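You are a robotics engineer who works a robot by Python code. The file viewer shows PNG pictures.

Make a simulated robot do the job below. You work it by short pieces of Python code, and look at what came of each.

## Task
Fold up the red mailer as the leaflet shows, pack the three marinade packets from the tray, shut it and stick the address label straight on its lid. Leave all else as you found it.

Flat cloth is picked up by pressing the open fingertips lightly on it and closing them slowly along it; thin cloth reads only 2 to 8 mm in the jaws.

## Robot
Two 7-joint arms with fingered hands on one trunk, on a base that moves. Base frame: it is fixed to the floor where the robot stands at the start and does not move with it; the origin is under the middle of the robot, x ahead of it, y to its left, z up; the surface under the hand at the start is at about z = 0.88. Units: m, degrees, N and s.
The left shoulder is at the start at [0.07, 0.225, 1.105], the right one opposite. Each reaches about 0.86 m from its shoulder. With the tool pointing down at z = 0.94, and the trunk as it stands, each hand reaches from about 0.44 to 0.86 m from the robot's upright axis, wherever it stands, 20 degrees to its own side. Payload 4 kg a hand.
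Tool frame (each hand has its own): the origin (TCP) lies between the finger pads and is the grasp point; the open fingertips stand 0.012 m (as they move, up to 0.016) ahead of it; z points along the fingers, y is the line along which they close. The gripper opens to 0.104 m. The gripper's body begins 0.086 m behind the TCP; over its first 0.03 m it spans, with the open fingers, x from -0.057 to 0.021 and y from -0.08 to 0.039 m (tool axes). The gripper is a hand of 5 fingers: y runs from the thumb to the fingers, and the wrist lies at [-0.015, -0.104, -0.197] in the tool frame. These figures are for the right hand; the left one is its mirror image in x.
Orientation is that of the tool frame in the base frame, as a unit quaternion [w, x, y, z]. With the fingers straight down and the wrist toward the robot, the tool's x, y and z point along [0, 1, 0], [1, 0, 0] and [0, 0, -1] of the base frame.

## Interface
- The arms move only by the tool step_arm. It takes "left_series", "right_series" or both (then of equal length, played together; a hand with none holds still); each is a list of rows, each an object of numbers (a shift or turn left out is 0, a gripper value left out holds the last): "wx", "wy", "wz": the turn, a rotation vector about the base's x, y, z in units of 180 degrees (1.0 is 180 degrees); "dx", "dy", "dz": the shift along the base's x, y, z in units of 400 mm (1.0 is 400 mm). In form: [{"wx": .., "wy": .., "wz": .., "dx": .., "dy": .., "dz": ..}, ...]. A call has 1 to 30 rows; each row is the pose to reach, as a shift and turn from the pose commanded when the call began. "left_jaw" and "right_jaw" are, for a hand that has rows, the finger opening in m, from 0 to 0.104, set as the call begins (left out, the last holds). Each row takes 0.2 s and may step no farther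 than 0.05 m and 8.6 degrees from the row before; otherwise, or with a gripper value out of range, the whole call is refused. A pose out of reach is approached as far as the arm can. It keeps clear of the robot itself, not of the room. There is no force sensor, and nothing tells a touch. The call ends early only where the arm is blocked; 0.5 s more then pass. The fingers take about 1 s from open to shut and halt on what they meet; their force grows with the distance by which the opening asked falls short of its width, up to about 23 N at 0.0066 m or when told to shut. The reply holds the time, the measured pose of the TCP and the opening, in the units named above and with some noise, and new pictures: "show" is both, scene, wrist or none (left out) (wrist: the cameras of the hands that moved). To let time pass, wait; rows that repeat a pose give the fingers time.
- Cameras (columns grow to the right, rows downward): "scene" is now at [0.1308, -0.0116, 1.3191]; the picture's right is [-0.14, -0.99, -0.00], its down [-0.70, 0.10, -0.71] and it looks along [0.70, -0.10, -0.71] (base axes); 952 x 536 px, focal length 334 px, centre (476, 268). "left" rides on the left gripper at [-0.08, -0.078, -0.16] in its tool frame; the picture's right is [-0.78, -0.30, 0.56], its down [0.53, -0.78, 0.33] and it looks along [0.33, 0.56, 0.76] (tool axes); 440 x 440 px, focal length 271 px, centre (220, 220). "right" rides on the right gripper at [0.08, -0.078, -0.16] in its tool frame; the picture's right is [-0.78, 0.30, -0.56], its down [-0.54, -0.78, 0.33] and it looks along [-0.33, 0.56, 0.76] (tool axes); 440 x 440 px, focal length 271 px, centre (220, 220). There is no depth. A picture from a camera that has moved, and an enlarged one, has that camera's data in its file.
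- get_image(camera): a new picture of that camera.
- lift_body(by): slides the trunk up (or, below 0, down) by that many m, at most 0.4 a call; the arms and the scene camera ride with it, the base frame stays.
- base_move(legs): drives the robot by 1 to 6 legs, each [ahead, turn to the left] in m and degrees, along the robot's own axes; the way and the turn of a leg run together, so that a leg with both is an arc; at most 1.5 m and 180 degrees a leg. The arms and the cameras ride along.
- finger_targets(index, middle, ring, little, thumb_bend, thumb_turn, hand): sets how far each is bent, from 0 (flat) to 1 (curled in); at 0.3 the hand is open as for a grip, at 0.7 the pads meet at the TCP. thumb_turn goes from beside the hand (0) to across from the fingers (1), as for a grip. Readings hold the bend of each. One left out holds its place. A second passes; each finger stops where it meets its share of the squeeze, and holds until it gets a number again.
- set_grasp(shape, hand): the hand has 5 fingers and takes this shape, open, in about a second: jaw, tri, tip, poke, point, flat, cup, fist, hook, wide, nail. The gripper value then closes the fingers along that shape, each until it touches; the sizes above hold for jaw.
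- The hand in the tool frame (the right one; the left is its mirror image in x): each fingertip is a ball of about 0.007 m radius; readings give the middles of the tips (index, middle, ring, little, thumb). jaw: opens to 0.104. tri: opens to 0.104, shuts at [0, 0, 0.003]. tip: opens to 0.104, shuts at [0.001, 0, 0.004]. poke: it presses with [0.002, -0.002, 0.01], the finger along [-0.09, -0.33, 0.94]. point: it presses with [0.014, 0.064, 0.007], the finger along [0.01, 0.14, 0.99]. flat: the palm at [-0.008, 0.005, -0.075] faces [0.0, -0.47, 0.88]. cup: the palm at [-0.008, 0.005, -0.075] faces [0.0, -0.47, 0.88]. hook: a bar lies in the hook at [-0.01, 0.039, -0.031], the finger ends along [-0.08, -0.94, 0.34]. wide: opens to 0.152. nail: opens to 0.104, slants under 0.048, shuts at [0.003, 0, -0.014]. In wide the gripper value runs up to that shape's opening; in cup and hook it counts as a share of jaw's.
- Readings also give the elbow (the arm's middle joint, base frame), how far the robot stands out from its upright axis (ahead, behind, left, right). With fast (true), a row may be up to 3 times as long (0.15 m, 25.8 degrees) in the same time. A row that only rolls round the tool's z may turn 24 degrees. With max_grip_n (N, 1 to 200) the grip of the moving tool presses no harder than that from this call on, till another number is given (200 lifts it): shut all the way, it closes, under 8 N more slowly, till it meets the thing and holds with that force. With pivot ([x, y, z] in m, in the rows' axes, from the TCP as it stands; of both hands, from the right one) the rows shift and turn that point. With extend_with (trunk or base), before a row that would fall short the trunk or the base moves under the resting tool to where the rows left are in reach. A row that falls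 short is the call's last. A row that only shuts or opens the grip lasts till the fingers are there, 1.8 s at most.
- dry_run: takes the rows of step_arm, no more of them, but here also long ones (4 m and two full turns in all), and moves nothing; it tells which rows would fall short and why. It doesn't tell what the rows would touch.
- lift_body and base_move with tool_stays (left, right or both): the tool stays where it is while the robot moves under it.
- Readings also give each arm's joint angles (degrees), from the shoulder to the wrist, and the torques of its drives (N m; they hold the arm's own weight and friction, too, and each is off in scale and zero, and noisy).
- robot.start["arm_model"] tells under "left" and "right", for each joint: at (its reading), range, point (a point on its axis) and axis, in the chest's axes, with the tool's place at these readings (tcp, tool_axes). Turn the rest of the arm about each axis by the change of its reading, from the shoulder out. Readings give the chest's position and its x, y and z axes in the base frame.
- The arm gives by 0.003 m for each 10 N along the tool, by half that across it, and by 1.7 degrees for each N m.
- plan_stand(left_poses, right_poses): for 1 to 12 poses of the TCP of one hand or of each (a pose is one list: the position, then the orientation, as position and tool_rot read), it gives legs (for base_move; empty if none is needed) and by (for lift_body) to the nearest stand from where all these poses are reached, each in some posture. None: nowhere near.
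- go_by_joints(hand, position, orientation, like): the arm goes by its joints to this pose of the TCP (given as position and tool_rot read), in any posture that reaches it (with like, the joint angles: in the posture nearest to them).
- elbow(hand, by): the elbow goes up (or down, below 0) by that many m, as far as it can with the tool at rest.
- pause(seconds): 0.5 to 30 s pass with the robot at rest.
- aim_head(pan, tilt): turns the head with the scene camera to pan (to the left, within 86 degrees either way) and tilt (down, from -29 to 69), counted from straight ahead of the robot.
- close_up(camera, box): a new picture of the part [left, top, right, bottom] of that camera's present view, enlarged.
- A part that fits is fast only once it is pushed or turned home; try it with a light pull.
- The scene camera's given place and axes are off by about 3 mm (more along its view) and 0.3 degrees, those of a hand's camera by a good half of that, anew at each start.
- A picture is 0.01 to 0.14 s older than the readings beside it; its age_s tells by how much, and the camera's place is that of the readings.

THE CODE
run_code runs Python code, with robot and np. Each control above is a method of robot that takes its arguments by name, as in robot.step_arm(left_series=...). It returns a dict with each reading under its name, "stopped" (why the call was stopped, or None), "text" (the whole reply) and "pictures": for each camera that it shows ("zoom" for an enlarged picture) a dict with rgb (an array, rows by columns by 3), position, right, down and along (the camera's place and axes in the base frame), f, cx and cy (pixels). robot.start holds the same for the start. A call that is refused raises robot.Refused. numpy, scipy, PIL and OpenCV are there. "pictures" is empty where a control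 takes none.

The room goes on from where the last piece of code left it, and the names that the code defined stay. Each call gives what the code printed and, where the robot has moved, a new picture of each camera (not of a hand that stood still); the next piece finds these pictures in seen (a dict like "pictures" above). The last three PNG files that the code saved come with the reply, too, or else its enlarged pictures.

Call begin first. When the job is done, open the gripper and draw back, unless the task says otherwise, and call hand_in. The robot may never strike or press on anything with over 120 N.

Request:
begin()

```text
The code runs in /workdir/runs/start0.
time_s: 0.0
left_position: [0.5993, 0.1156, 1.1276]
left_tool_rot: [0.0, 0.707, 0.707, -0.001]
left_grip_width: 0.1038
left_shape: jaw
left_bend: [0.3, 0.3, 0.3, 0.3, 0.3, 0.97]
left_fingertips: [[-0.0057, 0.058, 0.0029], [0.0109, 0.0588, 0.004], [0.0281, 0.0593, 0.0003], [0.0432, 0.0574, -0.0188], [0.0, -0.0598, 0.0018]]
left_joint angles: [85.6, 17.6, -40.2, 88.2, 44.7, -115.2, 42.0]
left_joint torques: [16.35, -1.17, 5.72, 2.99, -0.67, 0.32, -0.27]
left_elbow: [0.3882, 0.3098, 1.0953]
right_position: [0.4819, -0.3761, 1.1106]
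right_tool_rot: [0.001, 0.707, 0.707, 0.001]
right_grip_width: 0.1036
right_shape: jaw
right_bend: [0.3, 0.3, 0.3, 0.3, 0.3, 0.97]
right_fingertips: [[0.0054, 0.0582, 0.0031], [-0.0114, 0.0587, 0.0035], [-0.0284, 0.0589, 0.0001], [-0.0429, 0.0571, -0.0185], [0.0, -0.0589, 0.0028]]
right_joint angles: [-2.1, 117.6, 20.7, 109.3, 104.5, -63.5, 29.9]
right_joint torques: [6.87, 6.81, 6.93, -3.8, -0.35, 0.49, 0.11]
right_elbow: [0.0965, -0.5151, 1.2627]
trunk travel left (down, up): [-0.6, 0.34]
robot x, y, heading: [0.0017, -0.0011, 0.1]
stands out: [0.676, 0.27, 0.389, 0.593]
chest position: [0.0008, -0.001, 1.1054]
chest axes: [[1.0, 0.0, -0.0002], [0.0, 1.0, 0.0001], [0.0002, -0.0001, 1.0]]
head pan, tilt: [-8.1, 44.9]
at 0 s; pictures: scene, right, left
```

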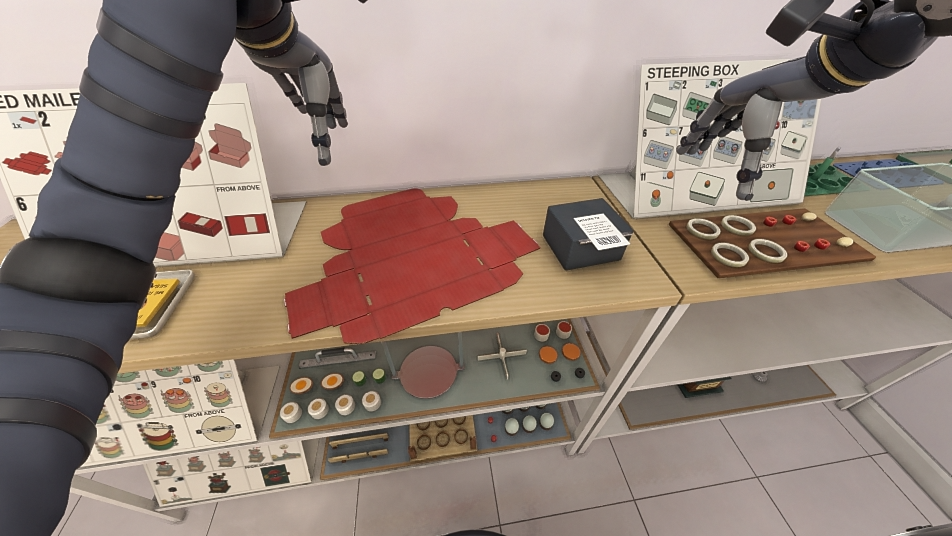

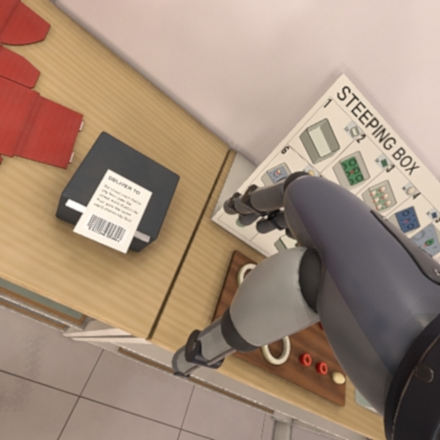

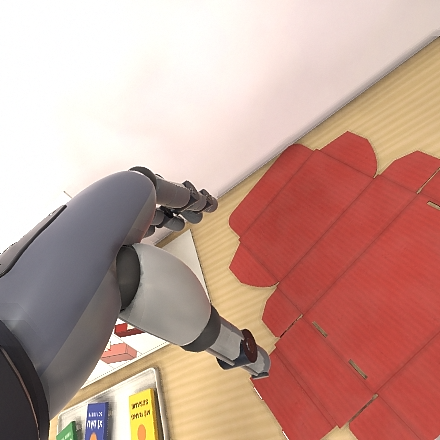

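```python
print(robot.start.keys())
print(robot.start['arm_model'])
for k,v in robot.start['pictures'].items():
    print(k,{a:b for a,b in v.items() if a!='rgb'})
r=robot.close_up(camera='scene',box=[270,170,560,360])
print(r['text'])
r=robot.close_up(camera='scene',box=[520,180,660,290])
```

```text
dict_keys(['stopped', 'text', 'time_s', 'left_position', 'left_tool_rot', 'left_grip_width', 'left_shape', 'left_bend', 'left_fingertips', 'left_joint angles', 'left_joint torques', 'left_elbow', 'right_position', 'right_tool_rot', 'right_grip_width', 'right_shape', 'right_bend', 'right_fingertips', 'right_joint angles', 'right_joint torques', 'right_elbow', 'trunk travel left (down, up)', 'robot x, y, heading', 'stands out', 'chest position', 'chest axes', 'head pan, tilt', 'pictures', 'arm_model'])
{'left': {'at': [85.58, 17.56, -40.18, 88.22, 44.67, -115.17, 42.02], 'range': [[-66.0, 170.0], [-23.0, 147.0], [-147.0, 147.0], [2.0, 144.0], [-164.0, 164.0], [-115.0, 115.0], [-172.0, 172.0]], 'point': [[0.0698, 0.1551, 0.0001], [0.0698, 0.2251, 0.0001], [0.1639, 0.255, -0.0072], [0.3886, 0.3124, -0.0092], [0.4354, 0.2587, 0.0627], [0.4949, 0.1311, 0.2196], [0.5279, 0.1311, 0.1757]], 'axis': [[0.0, -1.0, 0.0001], [0.0768, 0.0001, 0.997], [-0.9506, -0.3017, 0.0733], [0.1802, -0.7285, -0.6609], [-0.2821, 0.6053, -0.7443], [-0.5342, -0.7435, -0.4022], [-0.6013, -0.0002, 0.7991]], 'slides': [False, False, False, False, False, False, False], 'tcp': [0.5992, 0.1162, 0.0223], 'tool_axes': [[-0.0008, 1.0, -0.0003], [1.0, 0.0008, -0.0007], [-0.0007, -0.0003, -1.0]]}, 'right': {'at': [-2.09, 117.59, 20.72, 109.26, 104.52, -63.48, 29.94], 'range': [[-66.0, 170.0], [-23.0, 147.0], [-147.0, 147.0], [2.0, 144.0], [-164.0, 164.0], [-115.0, 115.0], [-172.0, 172.0]], 'point': [[0.0698, -0.1549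, 0.0001], [0.0698, -0.2249, 0.0001], [0.0715, -0.3126, 0.0459], [0.0943, -0.5141, 0.1585], [0.1889, -0.4854, 0.1801], [0.376, -0.3911, 0.2035], [0.4091, -0.3911, 0.1596]], 'axis': [[0.0, -1.0, 0.0001], [-0.9993, 0.0, 0.0363], [0.0168, -0.8862, 0.4629], [-0.3235, 0.4333, 0.8412], [0.8876, 0.447, 0.1111], [0.3985, -0.8662, 0.3014], [0.603, -0.0001, -0.7977]], 'slides': [False, False, False, False, False, False, False], 'tcp': [0.4807, -0.3762, 0.0064], 'tool_axes': [[-0.0005, 1.0, -0.0005], [1.0, 0.0005, 0.0015], [0.0015, -0.0005, -1.0]]}}
scene {'position': array([ 0.1308, -0.0116,  1.3191]), 'right': array([-1.404e-01, -9.901e-01, -1.000e-04]), 'down': array([-0.6994,  0.0992, -0.7078]), 'along': array([ 0.7008, -0.0993, -0.7064]), 'f': 334.3, 'cx': 476.0, 'cy': 268.0, 'age_s': 0.029}
right {'position': array([ 0.4034, -0.2947,  1.2712]), 'right': array([ 0.295 , -0.7756,  0.558 ]), 'down': array([-0.7767, -0.5349, -0.3328]), 'along': array([ 0.5565, -0.3352, -0.7602]), 'f': 271.0, 'cx': 220.0, 'cy': 220.0, 'age_s': 0.019}
left {'position': array([0.5228, 0.0363, 1.2871]), 'right': array([-0.2944, -0.777 , -0.5563]), 'down': array([-0.7783,  0.5327, -0.3322]), 'along': array([ 0.5545,  0.3352, -0.7617]), 'f': 271.0, 'cx': 220.0, 'cy': 220.0, 'age_s': 0.019}
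2.82 times; it has an f, cx and cy of its own
at 0 s; pictures: 002_zoom.png, 003_zoom.png
```

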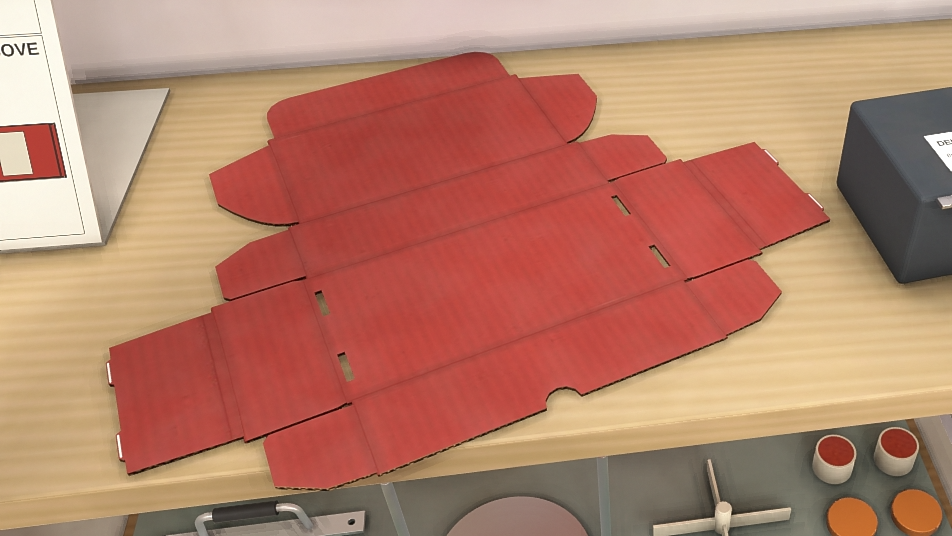

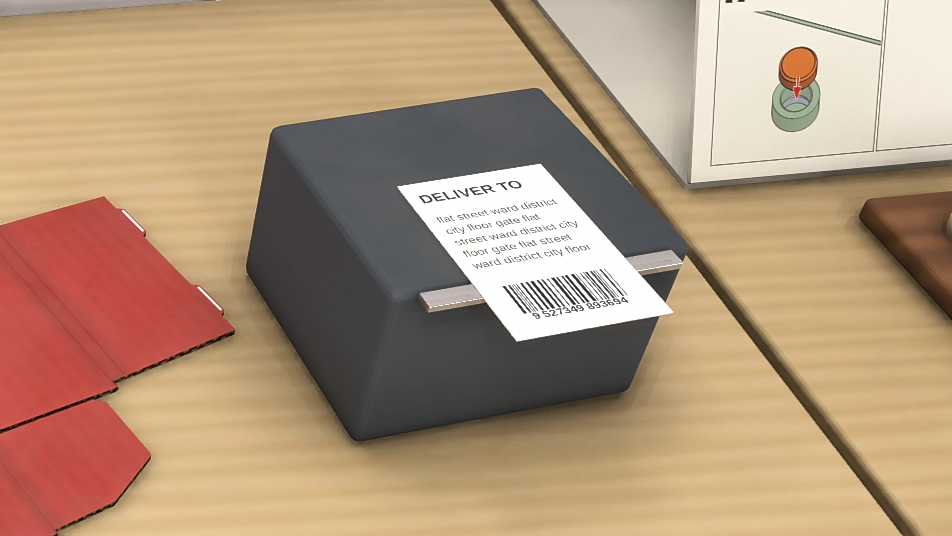

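```python
from scipy.spatial.transform import Rotation as Rot, Slerp
from PIL import Image, ImageDraw
import cv2, json
np.set_printoptions(precision=4,suppress=True,linewidth=160)
S={'last':robot.start}
def q2R(q): return Rot.from_quat([q[1],q[2],q[3],q[0]])
def R2q(R):
    x,y,z,w=R.as_quat(); return [float(w),float(x),float(y),float(z)]
CMD={h:(np.array(robot.start[h+'_position']),q2R(robot.start[h+'_tool_rot'])) for h in('left','right')}
def upd(r):
    S['last']=r
    if r.get('stopped'): print('STOPPED:',r['stopped'])
    return r
def meas(h):
    r=S['last']; return np.array(r[h+'_position']),q2R(r[h+'_tool_rot'])
def sync(h=None):
    for hh in ([h] if h else ['left','right']): CMD[hh]=meas(hh)
def rows_for(h,wps,step=0.03,ang=7.0,n=None):
    p0,R0=CMD[h]; out=[]; pp,Rp=p0,R0
    for i,(p,R) in enumerate(wps):
        p=np.array(p,float); R=Rp if R is None else R
        k=n[i] if n is not None else max(1,int(np.ceil(max(np.linalg.norm(p-pp)/step,np.degrees((R*Rp.inv()).magnitude())/ang)-1e-9)))
        rv=(R*Rp.inv()).as_rotvec()
        for j in range(1,k+1):
            out.append((pp+(p-pp)*j/k,Rot.from_rotvec(rv*j/k)*Rp))
        pp,Rp=p,R
    return out
def enc(h,poses):
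    p0,R0=CMD[h]; rows=[]
    for p,R in poses:
        d=(p-p0)/0.4; w=(R*R0.inv()).as_rotvec()/np.pi
        rows.append(dict(dx=float(d[0]),dy=float(d[1]),dz=float(d[2]),wx=float(w[0]),wy=float(w[1]),wz=float(w[2])))
    return rows
def ray(pic,u,v):
    d=np.array(pic['along'])+np.array(pic['right'])*(u-pic['cx'])/pic['f']+np.array(pic['down'])*(v-pic['cy'])/pic['f']
    return np.array(pic['position']),d/np.linalg.norm(d)
def onz(pic,u,v,z):
    o,d=ray(pic,u,v); return o+d*(z-o[2])/d[2]
def proj(pic,P):
    d=np.array(P,float)-pic['position']; z=d@pic['along']
    return np.array([pic['cx']+pic['f']*(d@pic['right'])/z,pic['cy']+pic['f']*(d@pic['down'])/z])
def tri(obs):
    A=np.zeros((3,3));b=np.zeros(3)
    for pic,u,v in obs:
        o,d=ray(pic,u,v);M=np.eye(3)-np.outer(d,d);A+=M;b+=M@o
    P=np.linalg.solve(A,b)
    return P,[float(np.linalg.norm(np.cross(P-ray(*o)[0],ray(*o)[1]))) for o in obs]
def zoom(cam,box):
    return robot.close_up(camera=cam,box=[int(b) for b in box])['pictures']['zoom']
def save(pic,name):
    Image.fromarray(np.asarray(pic['rgb'] if isinstance(pic,dict) else pic).astype(np.uint8)).save(name)
p,R=CMD['left']
poses=rows_for('left',[([0.45,0.55,1.20],Rot.from_euler('z',50,degrees=True)*R)])
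print(robot.dry_run(left_series=enc('left',poses))['text'])
```

```text
every row is in reach
left fingertips at the last pose, as now bent (base frame): [[0.492, 0.591, 1.196], [0.48, 0.603, 1.195], [0.467, 0.614, 1.199], [0.454, 0.622, 1.218], [0.412, 0.505, 1.198]]
at 0 s; pictures: scene
```

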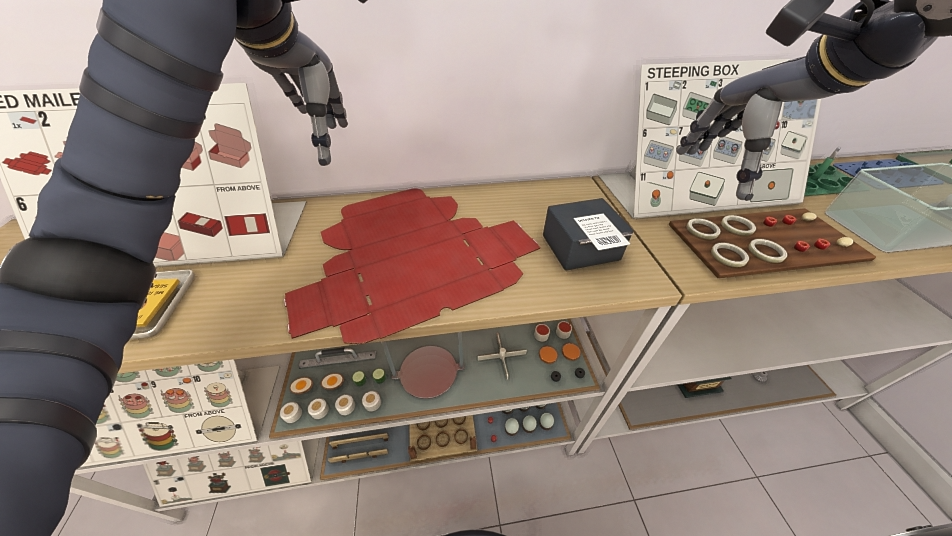

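```python
sp=robot.start['pictures']['scene']
for uv in [(281,257),(303,202),(420,187),(680,303),(130,365),(192,270),(600,178)]: print(uv,onz(sp,*uv,0.88))
def play(L=None,R=None,lj=None,rj=None,show=None,**kw):
    n=max(len(L) if L else 0,len(R) if R else 0)
    if L: L=L+[L[-1]]*(n-len(L))
    if R: R=R+[R[-1]]*(n-len(R))
    r=None
    for i in range(0,n,30):
        a=dict(kw)
        if L:
            a['left_series']=enc('left',L[i:i+30])
            if lj is not None: a['left_jaw']=lj
        if R:
            a['right_series']=enc('right',R[i:i+30])
            if rj is not None: a['right_jaw']=rj
        if show and i+30>=n: a['show']=show
        r=upd(robot.step_arm(**a))
        if L: CMD['left']=L[i:i+30][-1]
        if R: CMD['right']=R[i:i+30][-1]
        if r['stopped']:
            print(r['text']); sync(); break
    for h,X in (('left',L),('right',R)):
        if X:
            p,Rm=meas(h); e=p-X[-1][0]; ea=np.degrees((Rm*X[-1][1].inv()).magnitude())
            print(f"{h}: at {p} err(mm) {np.round(e*1000,1)} ang {ea:.1f} w {r[h+'_grip_width']} t {r['time_s']}")
    return r
def mv(h,*wps,jaw=None,step=0.03,ang=7.0,**kw):
    wps=[w if isinstance(w,tuple) else (w,None) for w in wps]
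    P=rows_for(h,wps,step,ang)
    return play(L=P,lj=jaw,**kw) if h=='left' else play(R=P,rj=jaw,**kw)
p,R=CMD['left']
r=mv('left',([0.5,0.2,1.22],R),([0.36,0.58,1.22],Rot.from_euler('z',50,degrees=True)*R),step=0.04)
print(r['text'])
r=upd(robot.aim_head(pan=25,tilt=35))
```

```text
(281, 257) [0.6488 0.2937 0.88  ]
(303, 202) [0.8372 0.2933 0.88  ]
(420, 187) [0.8645 0.0233 0.88  ]
(680, 303) [ 0.4356 -0.4015  0.88  ]
(130, 365) [0.4406 0.448  0.88  ]
(192, 270) [0.635  0.4472 0.88  ]
(600, 178) [ 0.8432 -0.4314  0.88  ]
left: at [0.3776 0.5484 1.2174] err(mm) [ 17.6 -31.6  -2.6] ang 4.8 w 0.1038 t 3.5
time_s: 3.5
left_position: [0.3776, 0.5484, 1.2174]
left_tool_rot: [0.002, 0.381, 0.925, 0.001]
left_grip_width: 0.1038
left_shape: jaw
left_bend: [0.3, 0.3, 0.3, 0.3, 0.3, 0.97]
left_fingertips: [[-0.0057, 0.058, 0.0029], [0.0109, 0.0588, 0.004], [0.0281, 0.0593, 0.0003], [0.0432, 0.0574, -0.0188], [0.0, -0.0598, 0.0018]]
left_joint angles: [168.6, 79.0, -118.3, 95.3, 74.1, -115.2, 44.3]
left_joint torques: [4.27, -15.23, 5.95, 0.94, -0.75, 0.27, -0.27]
left_elbow: [0.0938, 0.5458, 1.1844]
left hand out of reach, approached as far as the arm can: row 15 (row 15: joint 1, 6 at its end (1 is at the shoulder); short by 0.037 m and 5.0 degrees)
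right_position: [0.4821, -0.3765, 1.1102]
right_tool_rot: [0.0, 0.707, 0.707, 0.0]
right_grip_width: 0.1036
right_shape: jaw
right_bend: [0.3, 0.3, 0.3, 0.3, 0.3, 0.97]
right_fingertips: [[0.0054, 0.0582, 0.0031], [-0.0114, 0.0587, 0.0035], [-0.0284, 0.0589, 0.0001], [-0.0429, 0.0571, -0.0185], [0.0, -0.0589, 0.0028]]
right_joint angles: [-2.1, 117.5, 20.6, 109.3, 104.4, -63.4, 30.0]
right_joint torques: [6.37, 7.04, 7.12, -4.04, -0.37, 0.51, 0.05]
right_elbow: [0.0941, -0.5158, 1.2623]
left joints allow a turn about the tool's z of: [110.0, 0.0]
trunk travel left (down, up): [-0.6, 0.34]
robot x, y, heading: [0.0017, -0.0011, 0.1]
stands out: [0.557, 0.27, 0.629, 0.593]
chest position: [0.0003, -0.0016, 1.1057]
chest axes: [[1.0, 0.0, -0.0002], [0.0, 1.0, 0.0004], [0.0002, -0.0004, 1.0]]
head pan, tilt: [-8.1, 44.9]
at 5 s; pictures: scene, left
```

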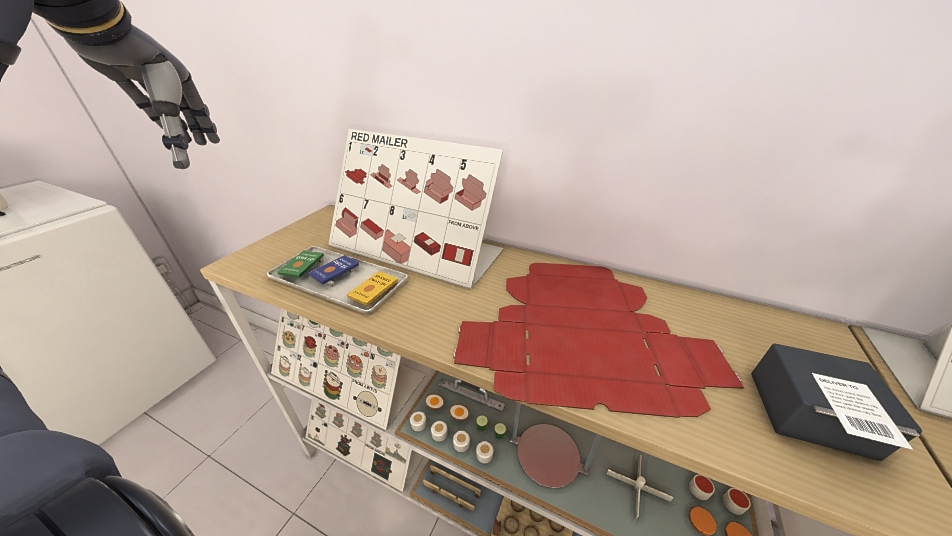

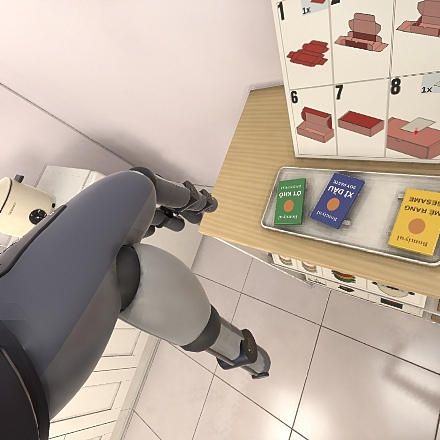

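```python
sync('left')
a=zoom('scene',[325,120,510,295]);save(a,'a.png')
b=zoom('scene',[330,135,425,215]);save(b,'b.png')
c=zoom('scene',[410,150,505,230]);save(c,'c.png')
```

```text
at 5 s; pictures: a.png, b.png, c.png
```

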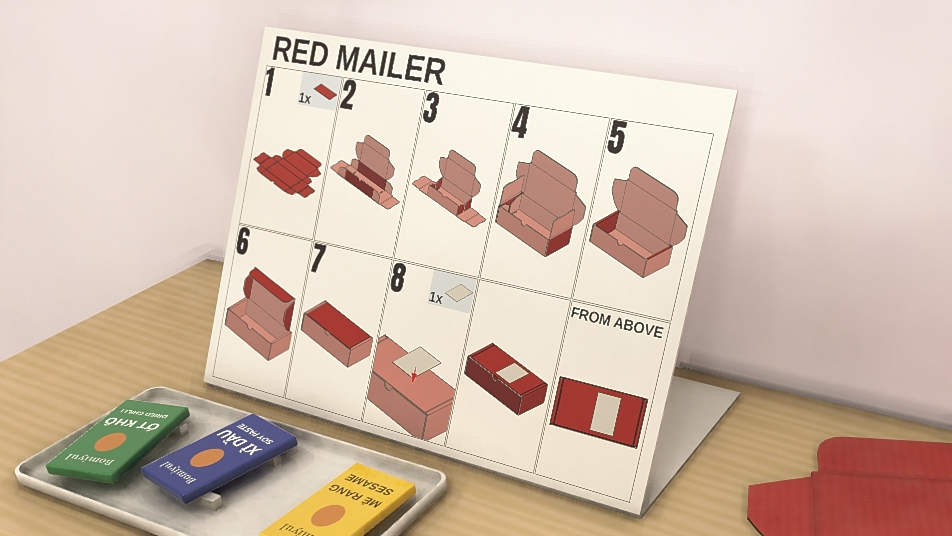

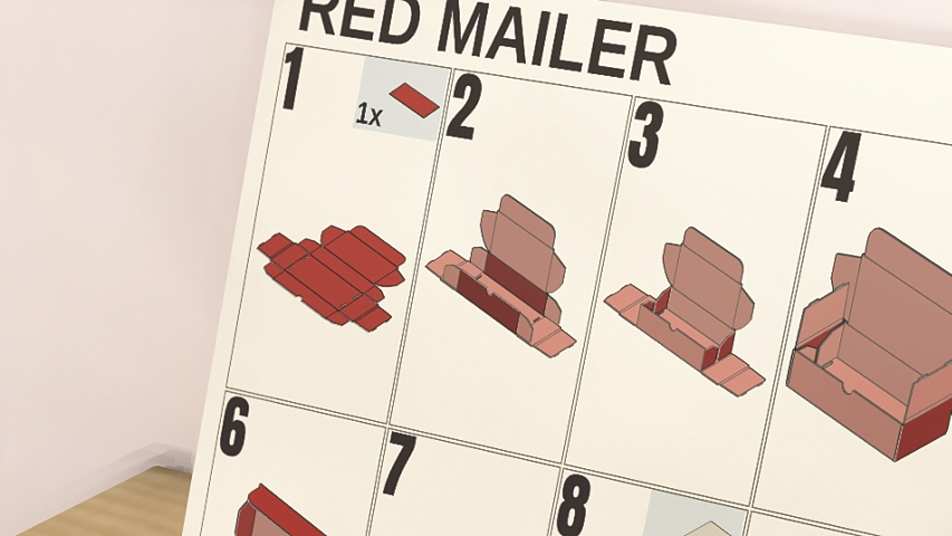

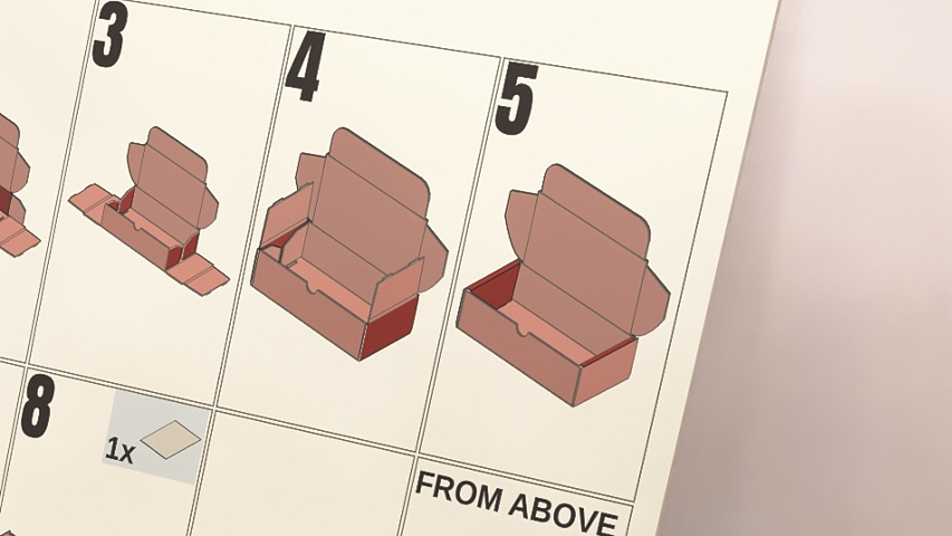

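```python
a=zoom('scene',[325,190,420,270]);save(a,'a.png')
b=zoom('scene',[400,210,490,290]);save(b,'b.png')
c=zoom('scene',[260,235,420,320]);save(c,'c.png')
```

```text
at 5 s; pictures: a.png, b.png, c.png
```

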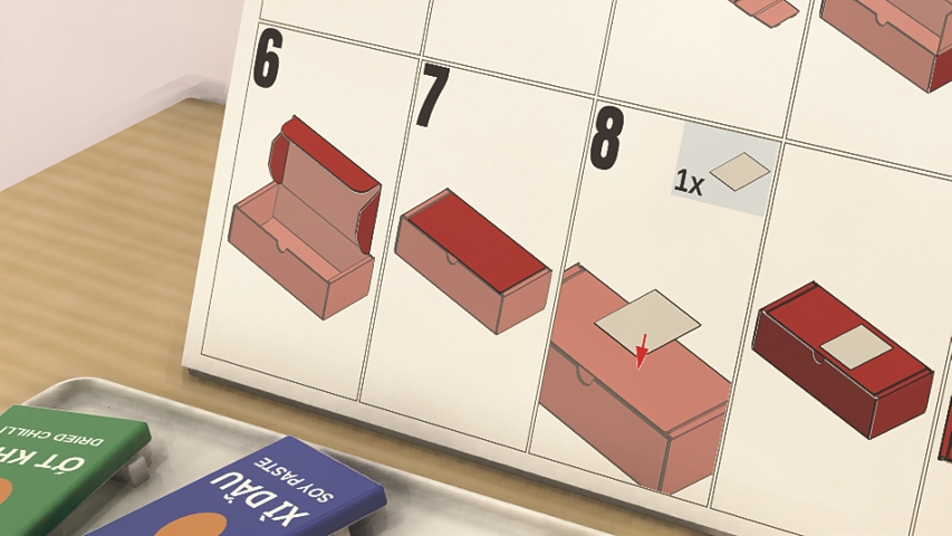

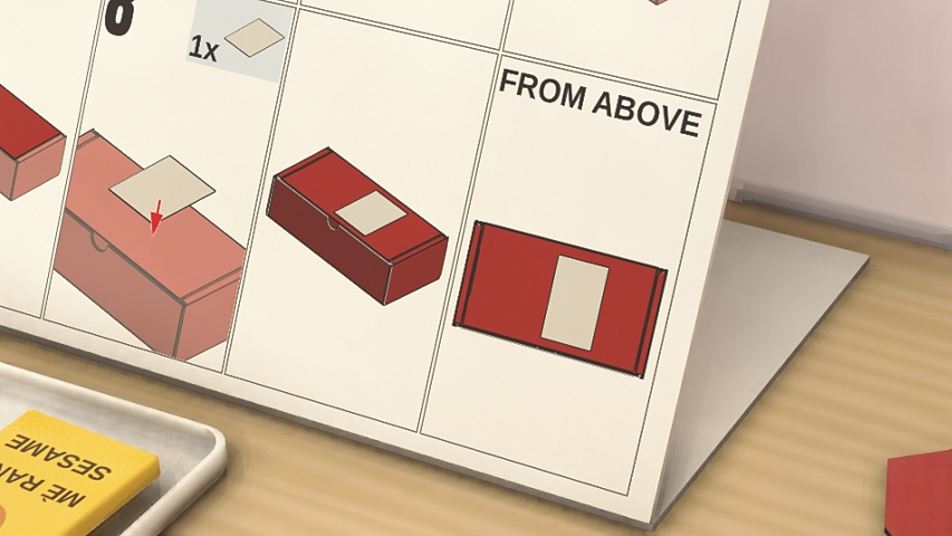

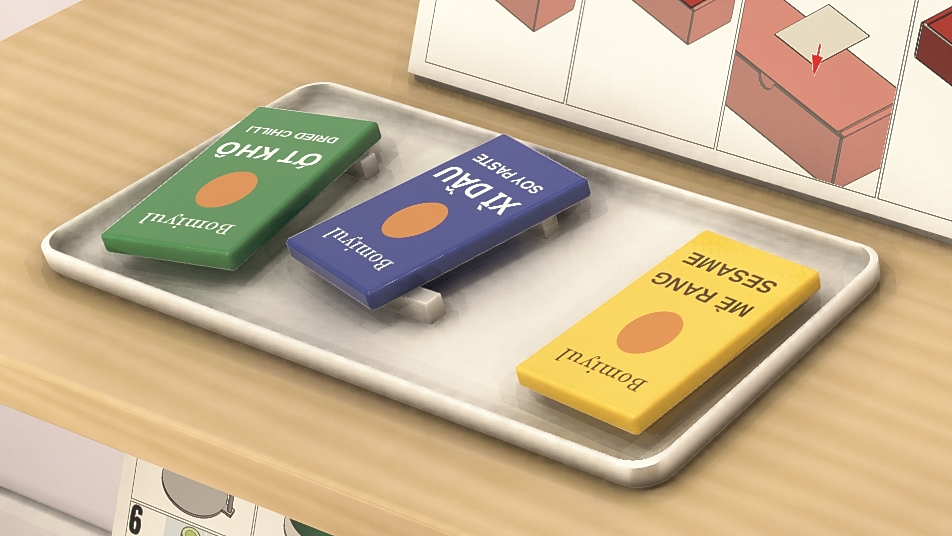

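```python
r=upd(robot.aim_head(pan=4,tilt=45))
Z1=zoom('scene',[330,150,680,365]); save(Z1,'a.png')
def rectify(pic,o,ex,ey,xr,yr,res=0.0005,grid=0.02):
    # image: right = ex coordinate, up = ey coordinate
    xs=np.arange(xr[0],xr[1],res); ys=np.arange(yr[1],yr[0],-res)
    X,Y=np.meshgrid(xs,ys)
    P=np.array(o)[None,None]+X[...,None]*np.array(ex)+Y[...,None]*np.array(ey)
    d=P-pic['position']; z=d@pic['along']
    u=pic['cx']+pic['f']*(d@pic['right'])/z; v=pic['cy']+pic['f']*(d@pic['down'])/z
    im=cv2.remap(np.asarray(pic['rgb']).astype(np.uint8),(u-0.5).astype(np.float32),(v-0.5).astype(np.float32),cv2.INTER_CUBIC)
    if grid:
        for g in np.arange(np.ceil(xr[0]/grid)*grid,xr[1],grid):
            c=int(round((g-xr[0])/res)); cv2.line(im,(c,0),(c,8),(0,0,255),1); cv2.putText(im,f"{g*1000:.0f}",(c-12,20),0,0.33,(0,0,255),1)
            for g2 in np.arange(np.ceil(yr[0]/grid)*grid,yr[1],grid):
                cv2.circle(im,(c,int(round((yr[1]-g2)/res))),1,(0,255,255),-1)
        for g in np.arange(np.ceil(yr[0]/grid)*grid,yr[1],grid):
            c=int(round((yr[1]-g)/res)); cv2.line(im,(0,c),(8,c),(0,0,255),1); cv2.putText(im,f"{g*1000:.0f}",(10,c+4),0,0.33,(0,0,255),1)
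    return im
save(rectify(Z1,[0,0,0.882],[0,-1,0],[1,0,0],(-0.32,0.24),(0.40,0.90)),'b.png')
```

```text
at 6 s; pictures: scene, a.png, b.png
```

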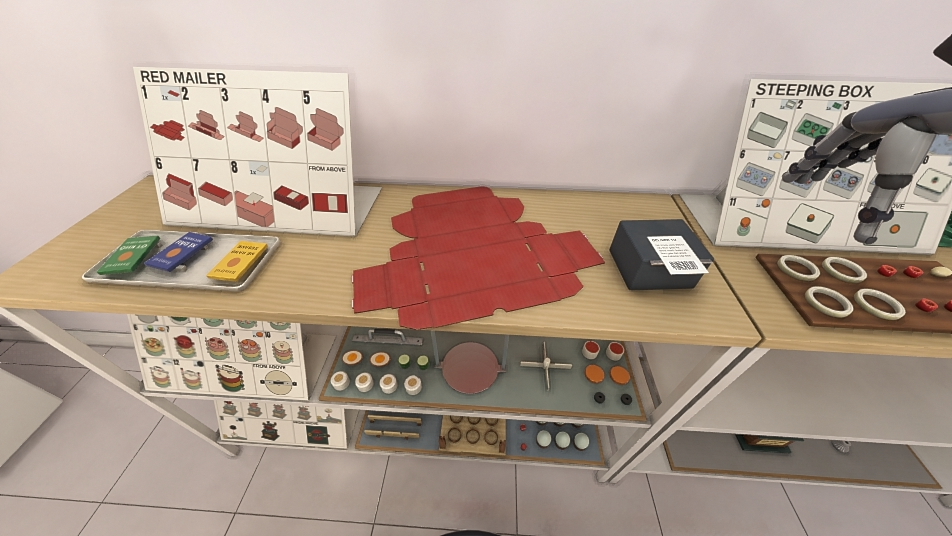

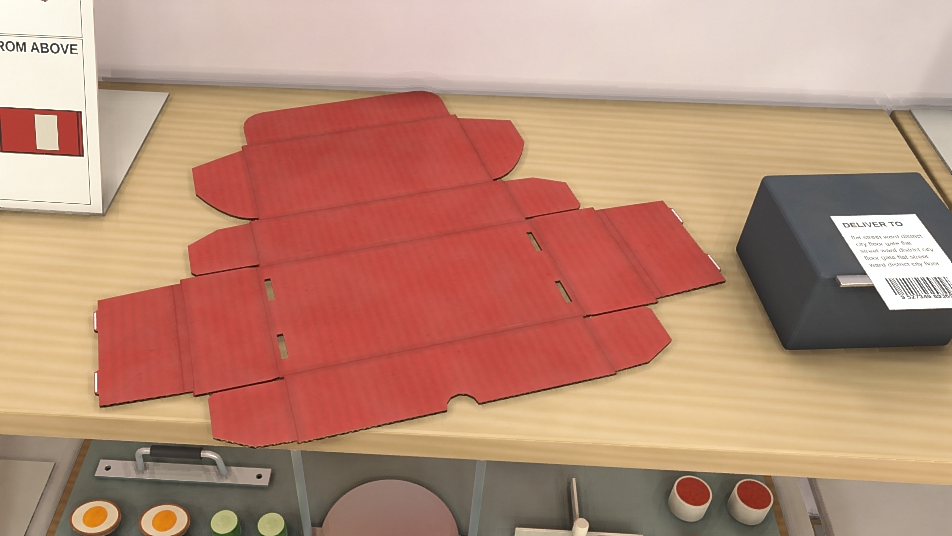

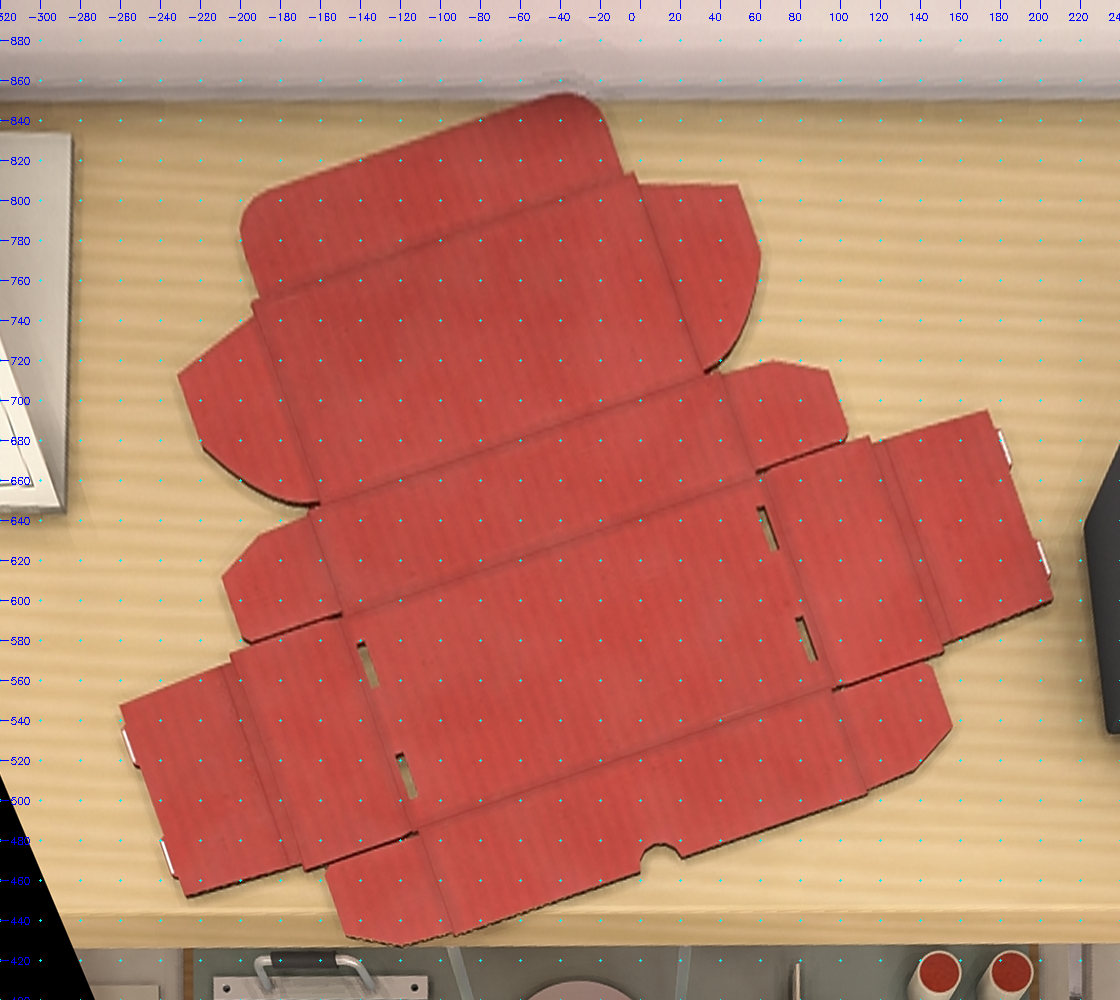

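```python
import time
ZA=[zoom('scene',b) for b in ([340,240,480,340],[490,215,630,315],[385,175,545,260])]
r=upd(robot.lift_body(by=0.2)); sync()
r=upd(robot.aim_head(pan=4,tilt=54))
print(r['text'])
sp=r['pictures']['scene']
def zbox(P,half,pic=None,cam='scene'):
    pic=pic or robot.get_image(camera=cam)['pictures'][cam]
    u,v=proj(pic,P); W,H=(952,536) if cam=='scene' else (440,440)
    hx=half; hy=half*H/W
    u=min(max(u,hx),W-hx); v=min(max(v,hy),H-hy)
    return zoom(cam,[u-hx,v-hy,u+hx,v+hy])
Z2=zbox([0.63,0.03,0.88],140,sp)
save(rectify(Z2,[0,0,0.882],[0,-1,0],[1,0,0],(-0.32,0.24),(0.40,0.90)),'b.png')
```

```text
time_s: 10.3
left_position: [0.3778, 0.5492, 1.4173]
left_tool_rot: [0.002, 0.381, 0.925, 0.001]
left_grip_width: 0.1038
left_shape: jaw
left_bend: [0.3, 0.3, 0.3, 0.3, 0.3, 0.97]
left_fingertips: [[-0.0057, 0.058, 0.0029], [0.0109, 0.0588, 0.004], [0.0281, 0.0593, 0.0003], [0.0432, 0.0574, -0.0188], [0.0, -0.0598, 0.0018]]
left_joint angles: [170.0, 78.5, -119.9, 94.9, 74.6, -115.0, 44.2]
left_joint torques: [4.64, -15.12, 5.68, 0.64, -0.67, 0.3, -0.25]
left_elbow: [0.096, 0.5427, 1.3806]
right_position: [0.4808, -0.3768, 1.3114]
right_tool_rot: [0.001, 0.707, 0.707, 0.001]
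right_grip_width: 0.1036
right_shape: jaw
right_bend: [0.3, 0.3, 0.3, 0.3, 0.3, 0.97]
right_fingertips: [[0.0054, 0.0582, 0.0031], [-0.0114, 0.0587, 0.0035], [-0.0284, 0.0589, 0.0001], [-0.0429, 0.0571, -0.0185], [0.0, -0.0589, 0.0028]]
right_joint angles: [-2.0, 117.8, 20.7, 109.1, 104.8, -63.5, 29.8]
right_joint torques: [6.51, 7.08, 6.95, -3.68, -0.4, 0.5, 0.08]
right_elbow: [0.0934, -0.5117, 1.4627]
trunk travel left (down, up): [-0.8, 0.14]
robot x, y, heading: [0.0017, -0.0011, 0.1]
stands out: [0.557, 0.27, 0.63, 0.592]
chest position: [-0.0001, 0.0005, 1.3039]
chest axes: [[1.0, 0.0, -0.0001], [0.0, 1.0, -0.0001], [0.0001, 0.0001, 1.0]]
head pan, tilt: [3.9, 54.1]
at 10 s; pictures: scene, right, left, b.png
```

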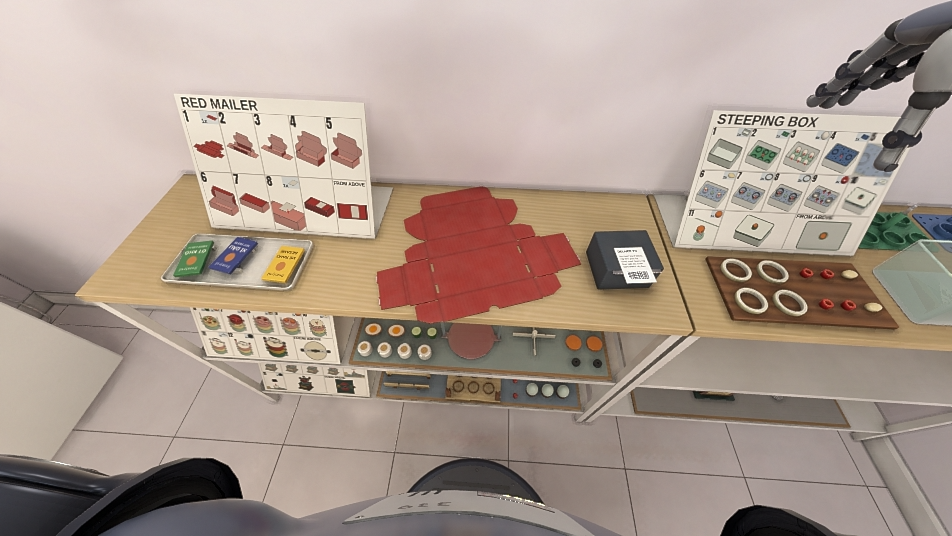

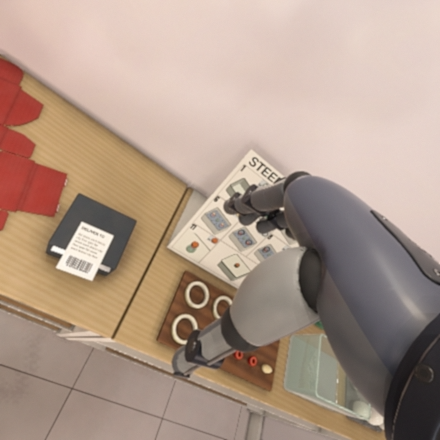

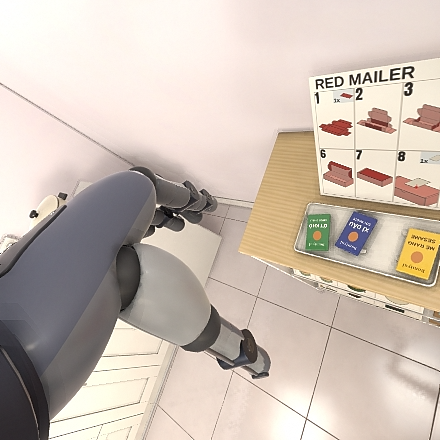

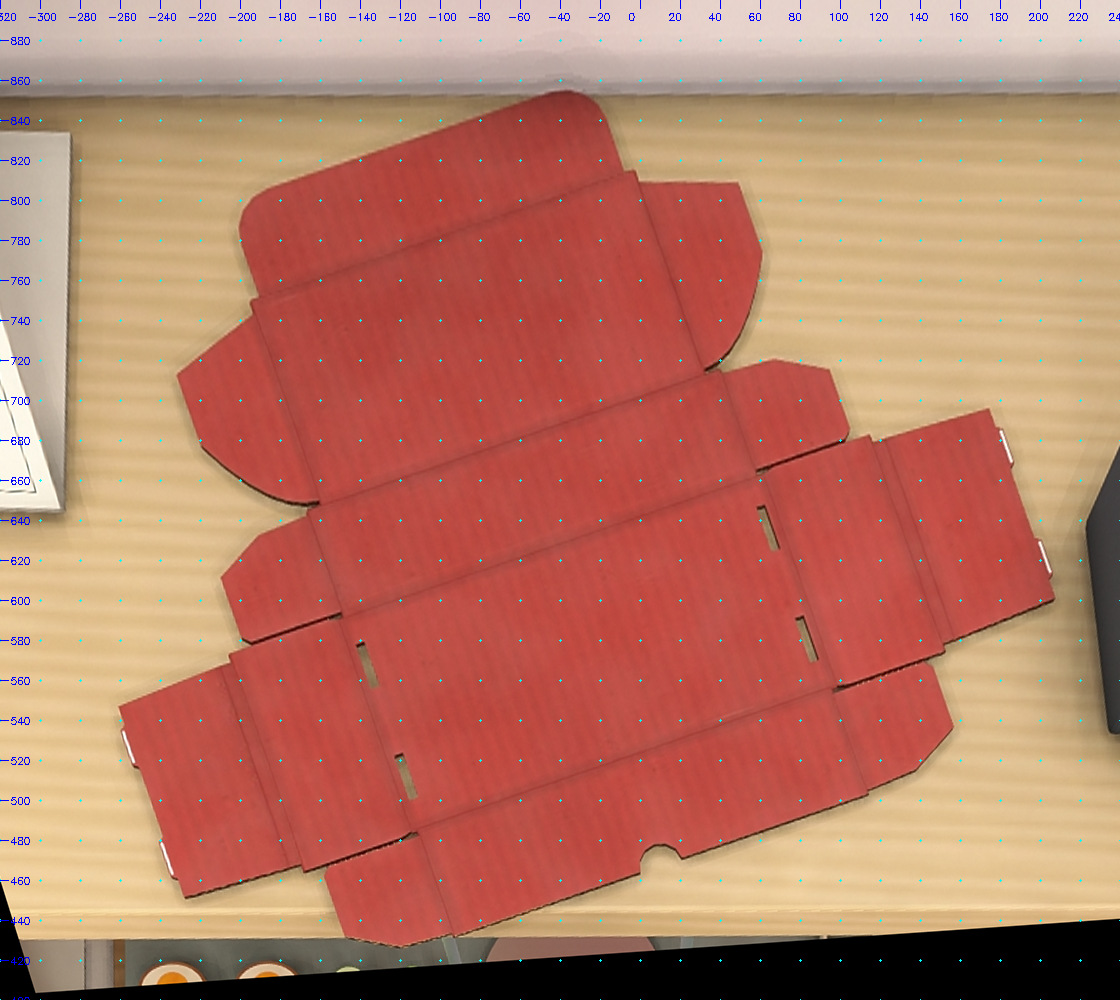

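```python
def px2w(u,v): return np.array([0.90-v*0.0005,0.32-u*0.0005,0.882])
c=[px2w(*p) for p in [(418,831),(838,688),(762,472),(340,617)]]
C0=np.mean(c,0); print(c,C0)
e=(c[1]-c[0])+(c[2]-c[3]); e/=np.linalg.norm(e); print(e,np.degrees(np.arctan2(e[0],-e[1])))
U=e; V=np.array([-e[1],e[0],0]); print(U,V)
save(rectify(Z2,C0,U,V,(-0.25,0.25),(-0.13,0.30),res=0.0004,grid=0.01*2),'a.png')
save(zbox(C0+U*0.17,40),'b.png')
save(ZA[0],'c.png')
```

```text
[array([0.4845, 0.111 , 0.882 ]), array([ 0.556, -0.099,  0.882]), array([ 0.664, -0.061,  0.882]), array([0.5915, 0.15  , 0.882 ])] [0.574  0.0253 0.882 ]
[ 0.3236 -0.9462  0.    ] 18.882881114563624
[ 0.3236 -0.9462  0.    ] [0.9462 0.3236 0.    ]
at 10 s; pictures: a.png, b.png, c.png
```

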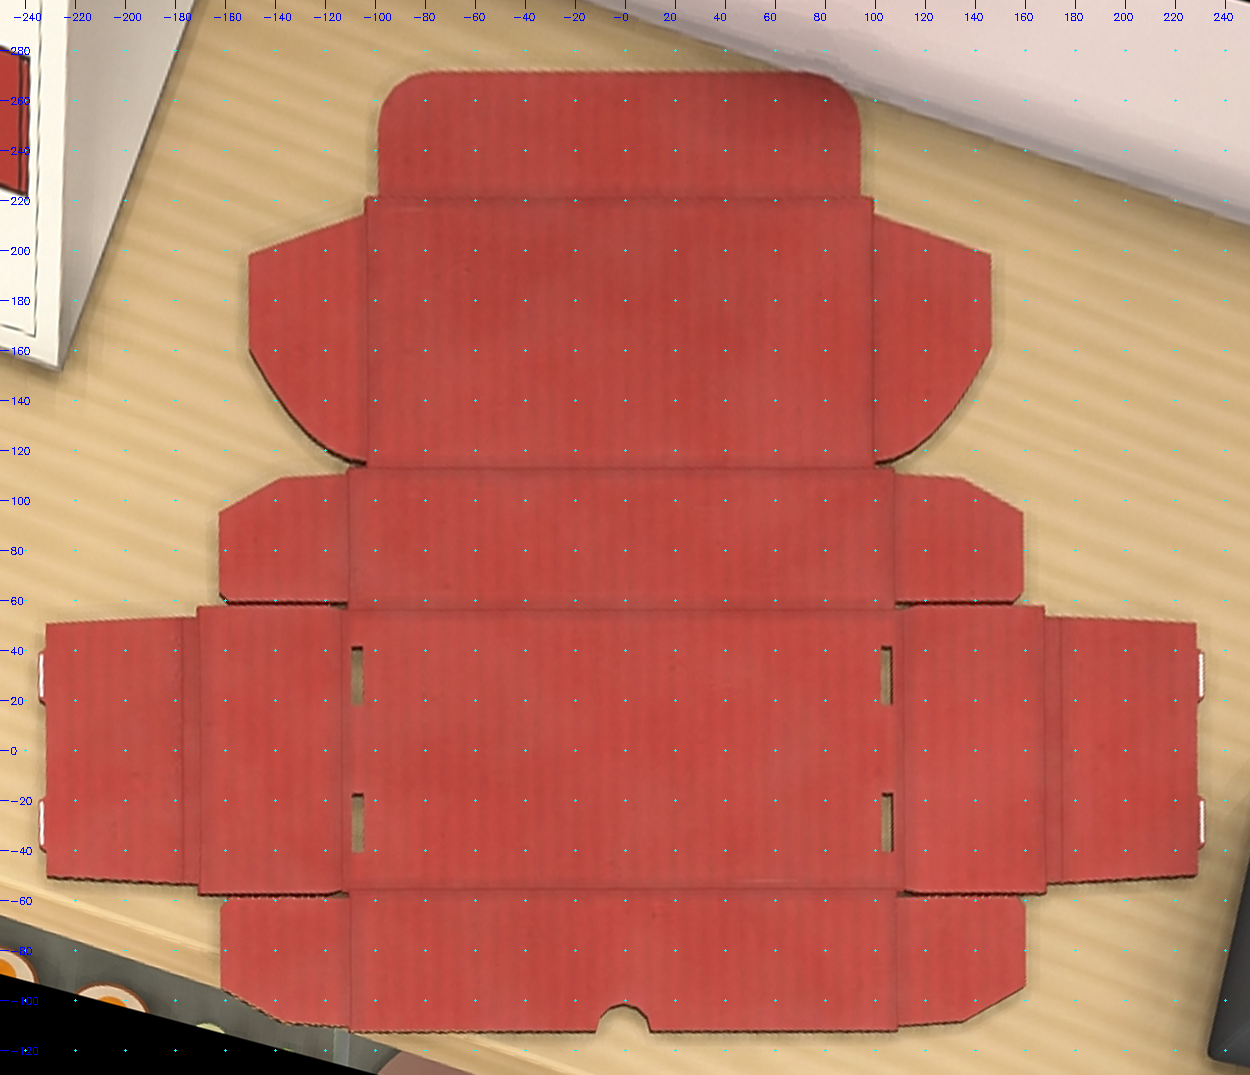

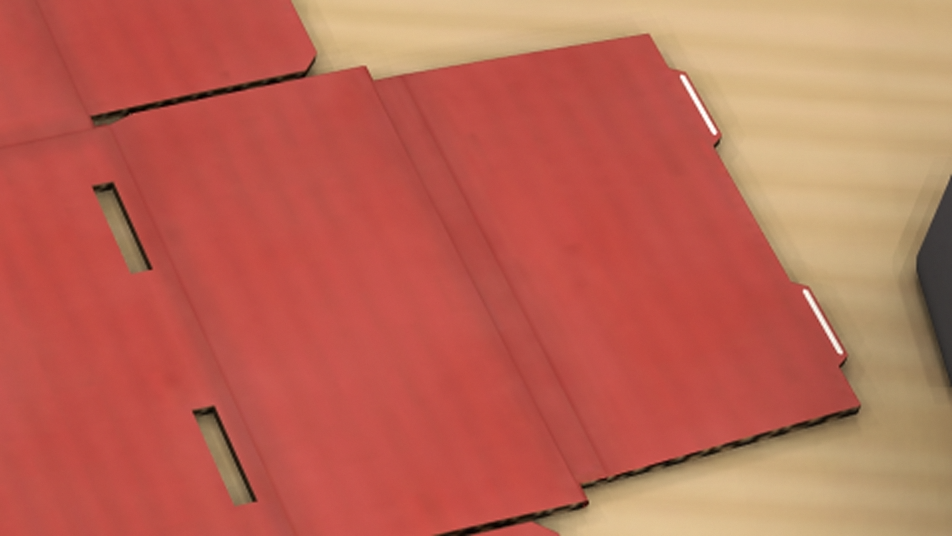

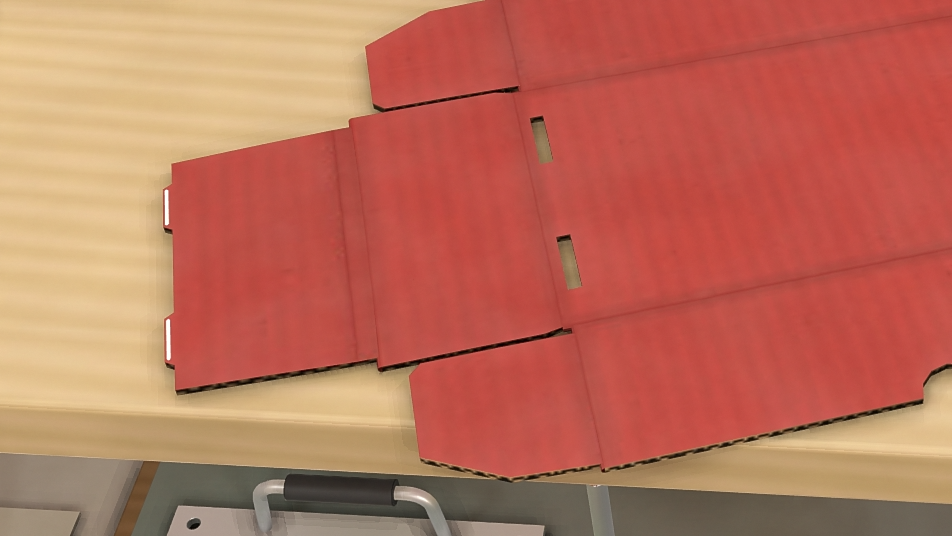

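```python
from scipy.optimize import least_squares
AM=robot.start['arm_model']
def fk(h,q,full=False):
    m=AM[h]; R=np.eye(3); t=np.zeros(3); pts=[]
    for i in range(7):
        a=np.array(m['axis'][i]); a=a/np.linalg.norm(a); p=np.array(m['point'][i])
        pts.append(R@p+t)
        th=np.radians(q[i]-m['at'][i]); K=np.array([[0,-a[2],a[1]],[a[2],0,-a[0]],[-a[1],a[0],0]])
        Ri=np.eye(3)+np.sin(th)*K+(1-np.cos(th))*K@K
        t=R@(p-Ri@p)+t; R=R@Ri
    P=R@np.array(m['tcp'])+t; Rt=R@np.array(m['tool_axes']).T
    return (P,Rt,pts) if full else (P,Rt)
def chest(): r=S['last']; return np.array(r['chest position']),np.array(r['chest axes']).T
for h in('left','right'):
    c,A=chest(); P,Rt=fk(h,S['last'][h+'_joint angles']); print(c+A@P,meas(h)[0],np.degrees((Rot.from_matrix(A@Rt)*meas(h)[1].inv()).magnitude()))
def ik(h,p,R,q0=None,ch=None,w=0.0005):
    c,A=ch or chest(); pl=A.T@(np.array(p)-c); Rl=A.T@R.as_matrix()
    rg=np.array(AM[h]['range']); q0=np.array(q0 if q0 is not None else S['last'][h+'_joint angles'],float)
    q0=np.clip(q0,rg[:,0]+1.01,rg[:,1]-1.01)
    def f(q):
        P,Rt=fk(h,q); return np.r_[(P-pl)*10,Rot.from_matrix(Rt@Rl.T).as_rotvec(),w*0.1*(q-q0)]
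    s=least_squares(f,q0,bounds=(rg[:,0]+1,rg[:,1]-1),max_nfev=60)
    e=f(s.x); return s.x,np.linalg.norm(e[:3])/10,np.degrees(np.linalg.norm(e[3:6]))
R0=q2R([0,0.7071,0.7071,0])
Rz=lambda a:Rot.from_euler('z',a,degrees=True); Ry=lambda a:Rot.from_euler('y',a,degrees=True); Rx=lambda a:Rot.from_euler('x',a,degrees=True)
r=mv('right',([0.52,0.0,1.22],Rz(80)*R0))
print(r['right_joint angles'])
r=upd(robot.aim_head(pan=-8,tilt=30))
save(zbox([0.52,-0.06,1.30],190),'a.png')
r=upd(robot.finger_targets(index=0,middle=1,ring=1,little=1,thumb_bend=0.3,thumb_turn=0,hand='right'));print(r['right_fingertips'],r['right_bend'])
save(zbox([0.52,-0.06,1.30],190),'b.png')
r=upd(robot.set_grasp(shape='nail',hand='right'));print(r['right_fingertips'],r['right_bend'])
r=mv('right',CMD['right'][0],jaw=0.03);print(r['right_fingertips'],r['right_bend'])
save(zbox([0.52,-0.0,1.25],100),'c.png')
```

```text
[0.3767 0.5489 1.4183] [0.3778 0.5492 1.4173] 0.1369572099800159
[ 0.4806 -0.3757  1.3117] [ 0.4808 -0.3768  1.3114] 0.09463599226662824
right: at [ 0.5172 -0.0249  1.2256] err(mm) [ -2.8 -24.9   5.6] ang 5.1 w 0.1038 t 13.3
[-66.4, 146.7, 78.5, 95.5, 120.4, -54.1, -18.2]
[[0.0101, 0.0827, -0.0101], [-0.01, 0.0172, -0.0004], [-0.03, 0.0175, 0.0], [-0.045, 0.0186, -0.0101], [0.0368, -0.0608, -0.0033]] [0.14, 0.65, 0.63, 0.61, 0.33, 0.74]
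[[0.0, 0.0585, 0.0017], [-0.0089, -0.0048, -0.0435], [-0.0254, -0.0077, -0.0516], [-0.0357, -0.0089, -0.0582], [0.0045, -0.0604, 0.0004]] [0.3, 0.91, 0.92, 0.94, 0.34, 0.96]
right: at [ 0.5172 -0.0251  1.2253] err(mm) [ -2.8 -25.1   5.3] ang 5.2 w 0.0295 t 18.6
[[0.0017, 0.0219, -0.0141], [-0.0102, -0.0036, -0.0472], [-0.025, -0.0067, -0.0547], [-0.0352, -0.0074, -0.0624], [0.0016, -0.0233, -0.0154]] [0.71, 0.93, 0.95, 0.96, 0.5, 1.0]
at 19 s; pictures: scene, right, a.png, b.png, c.png
```

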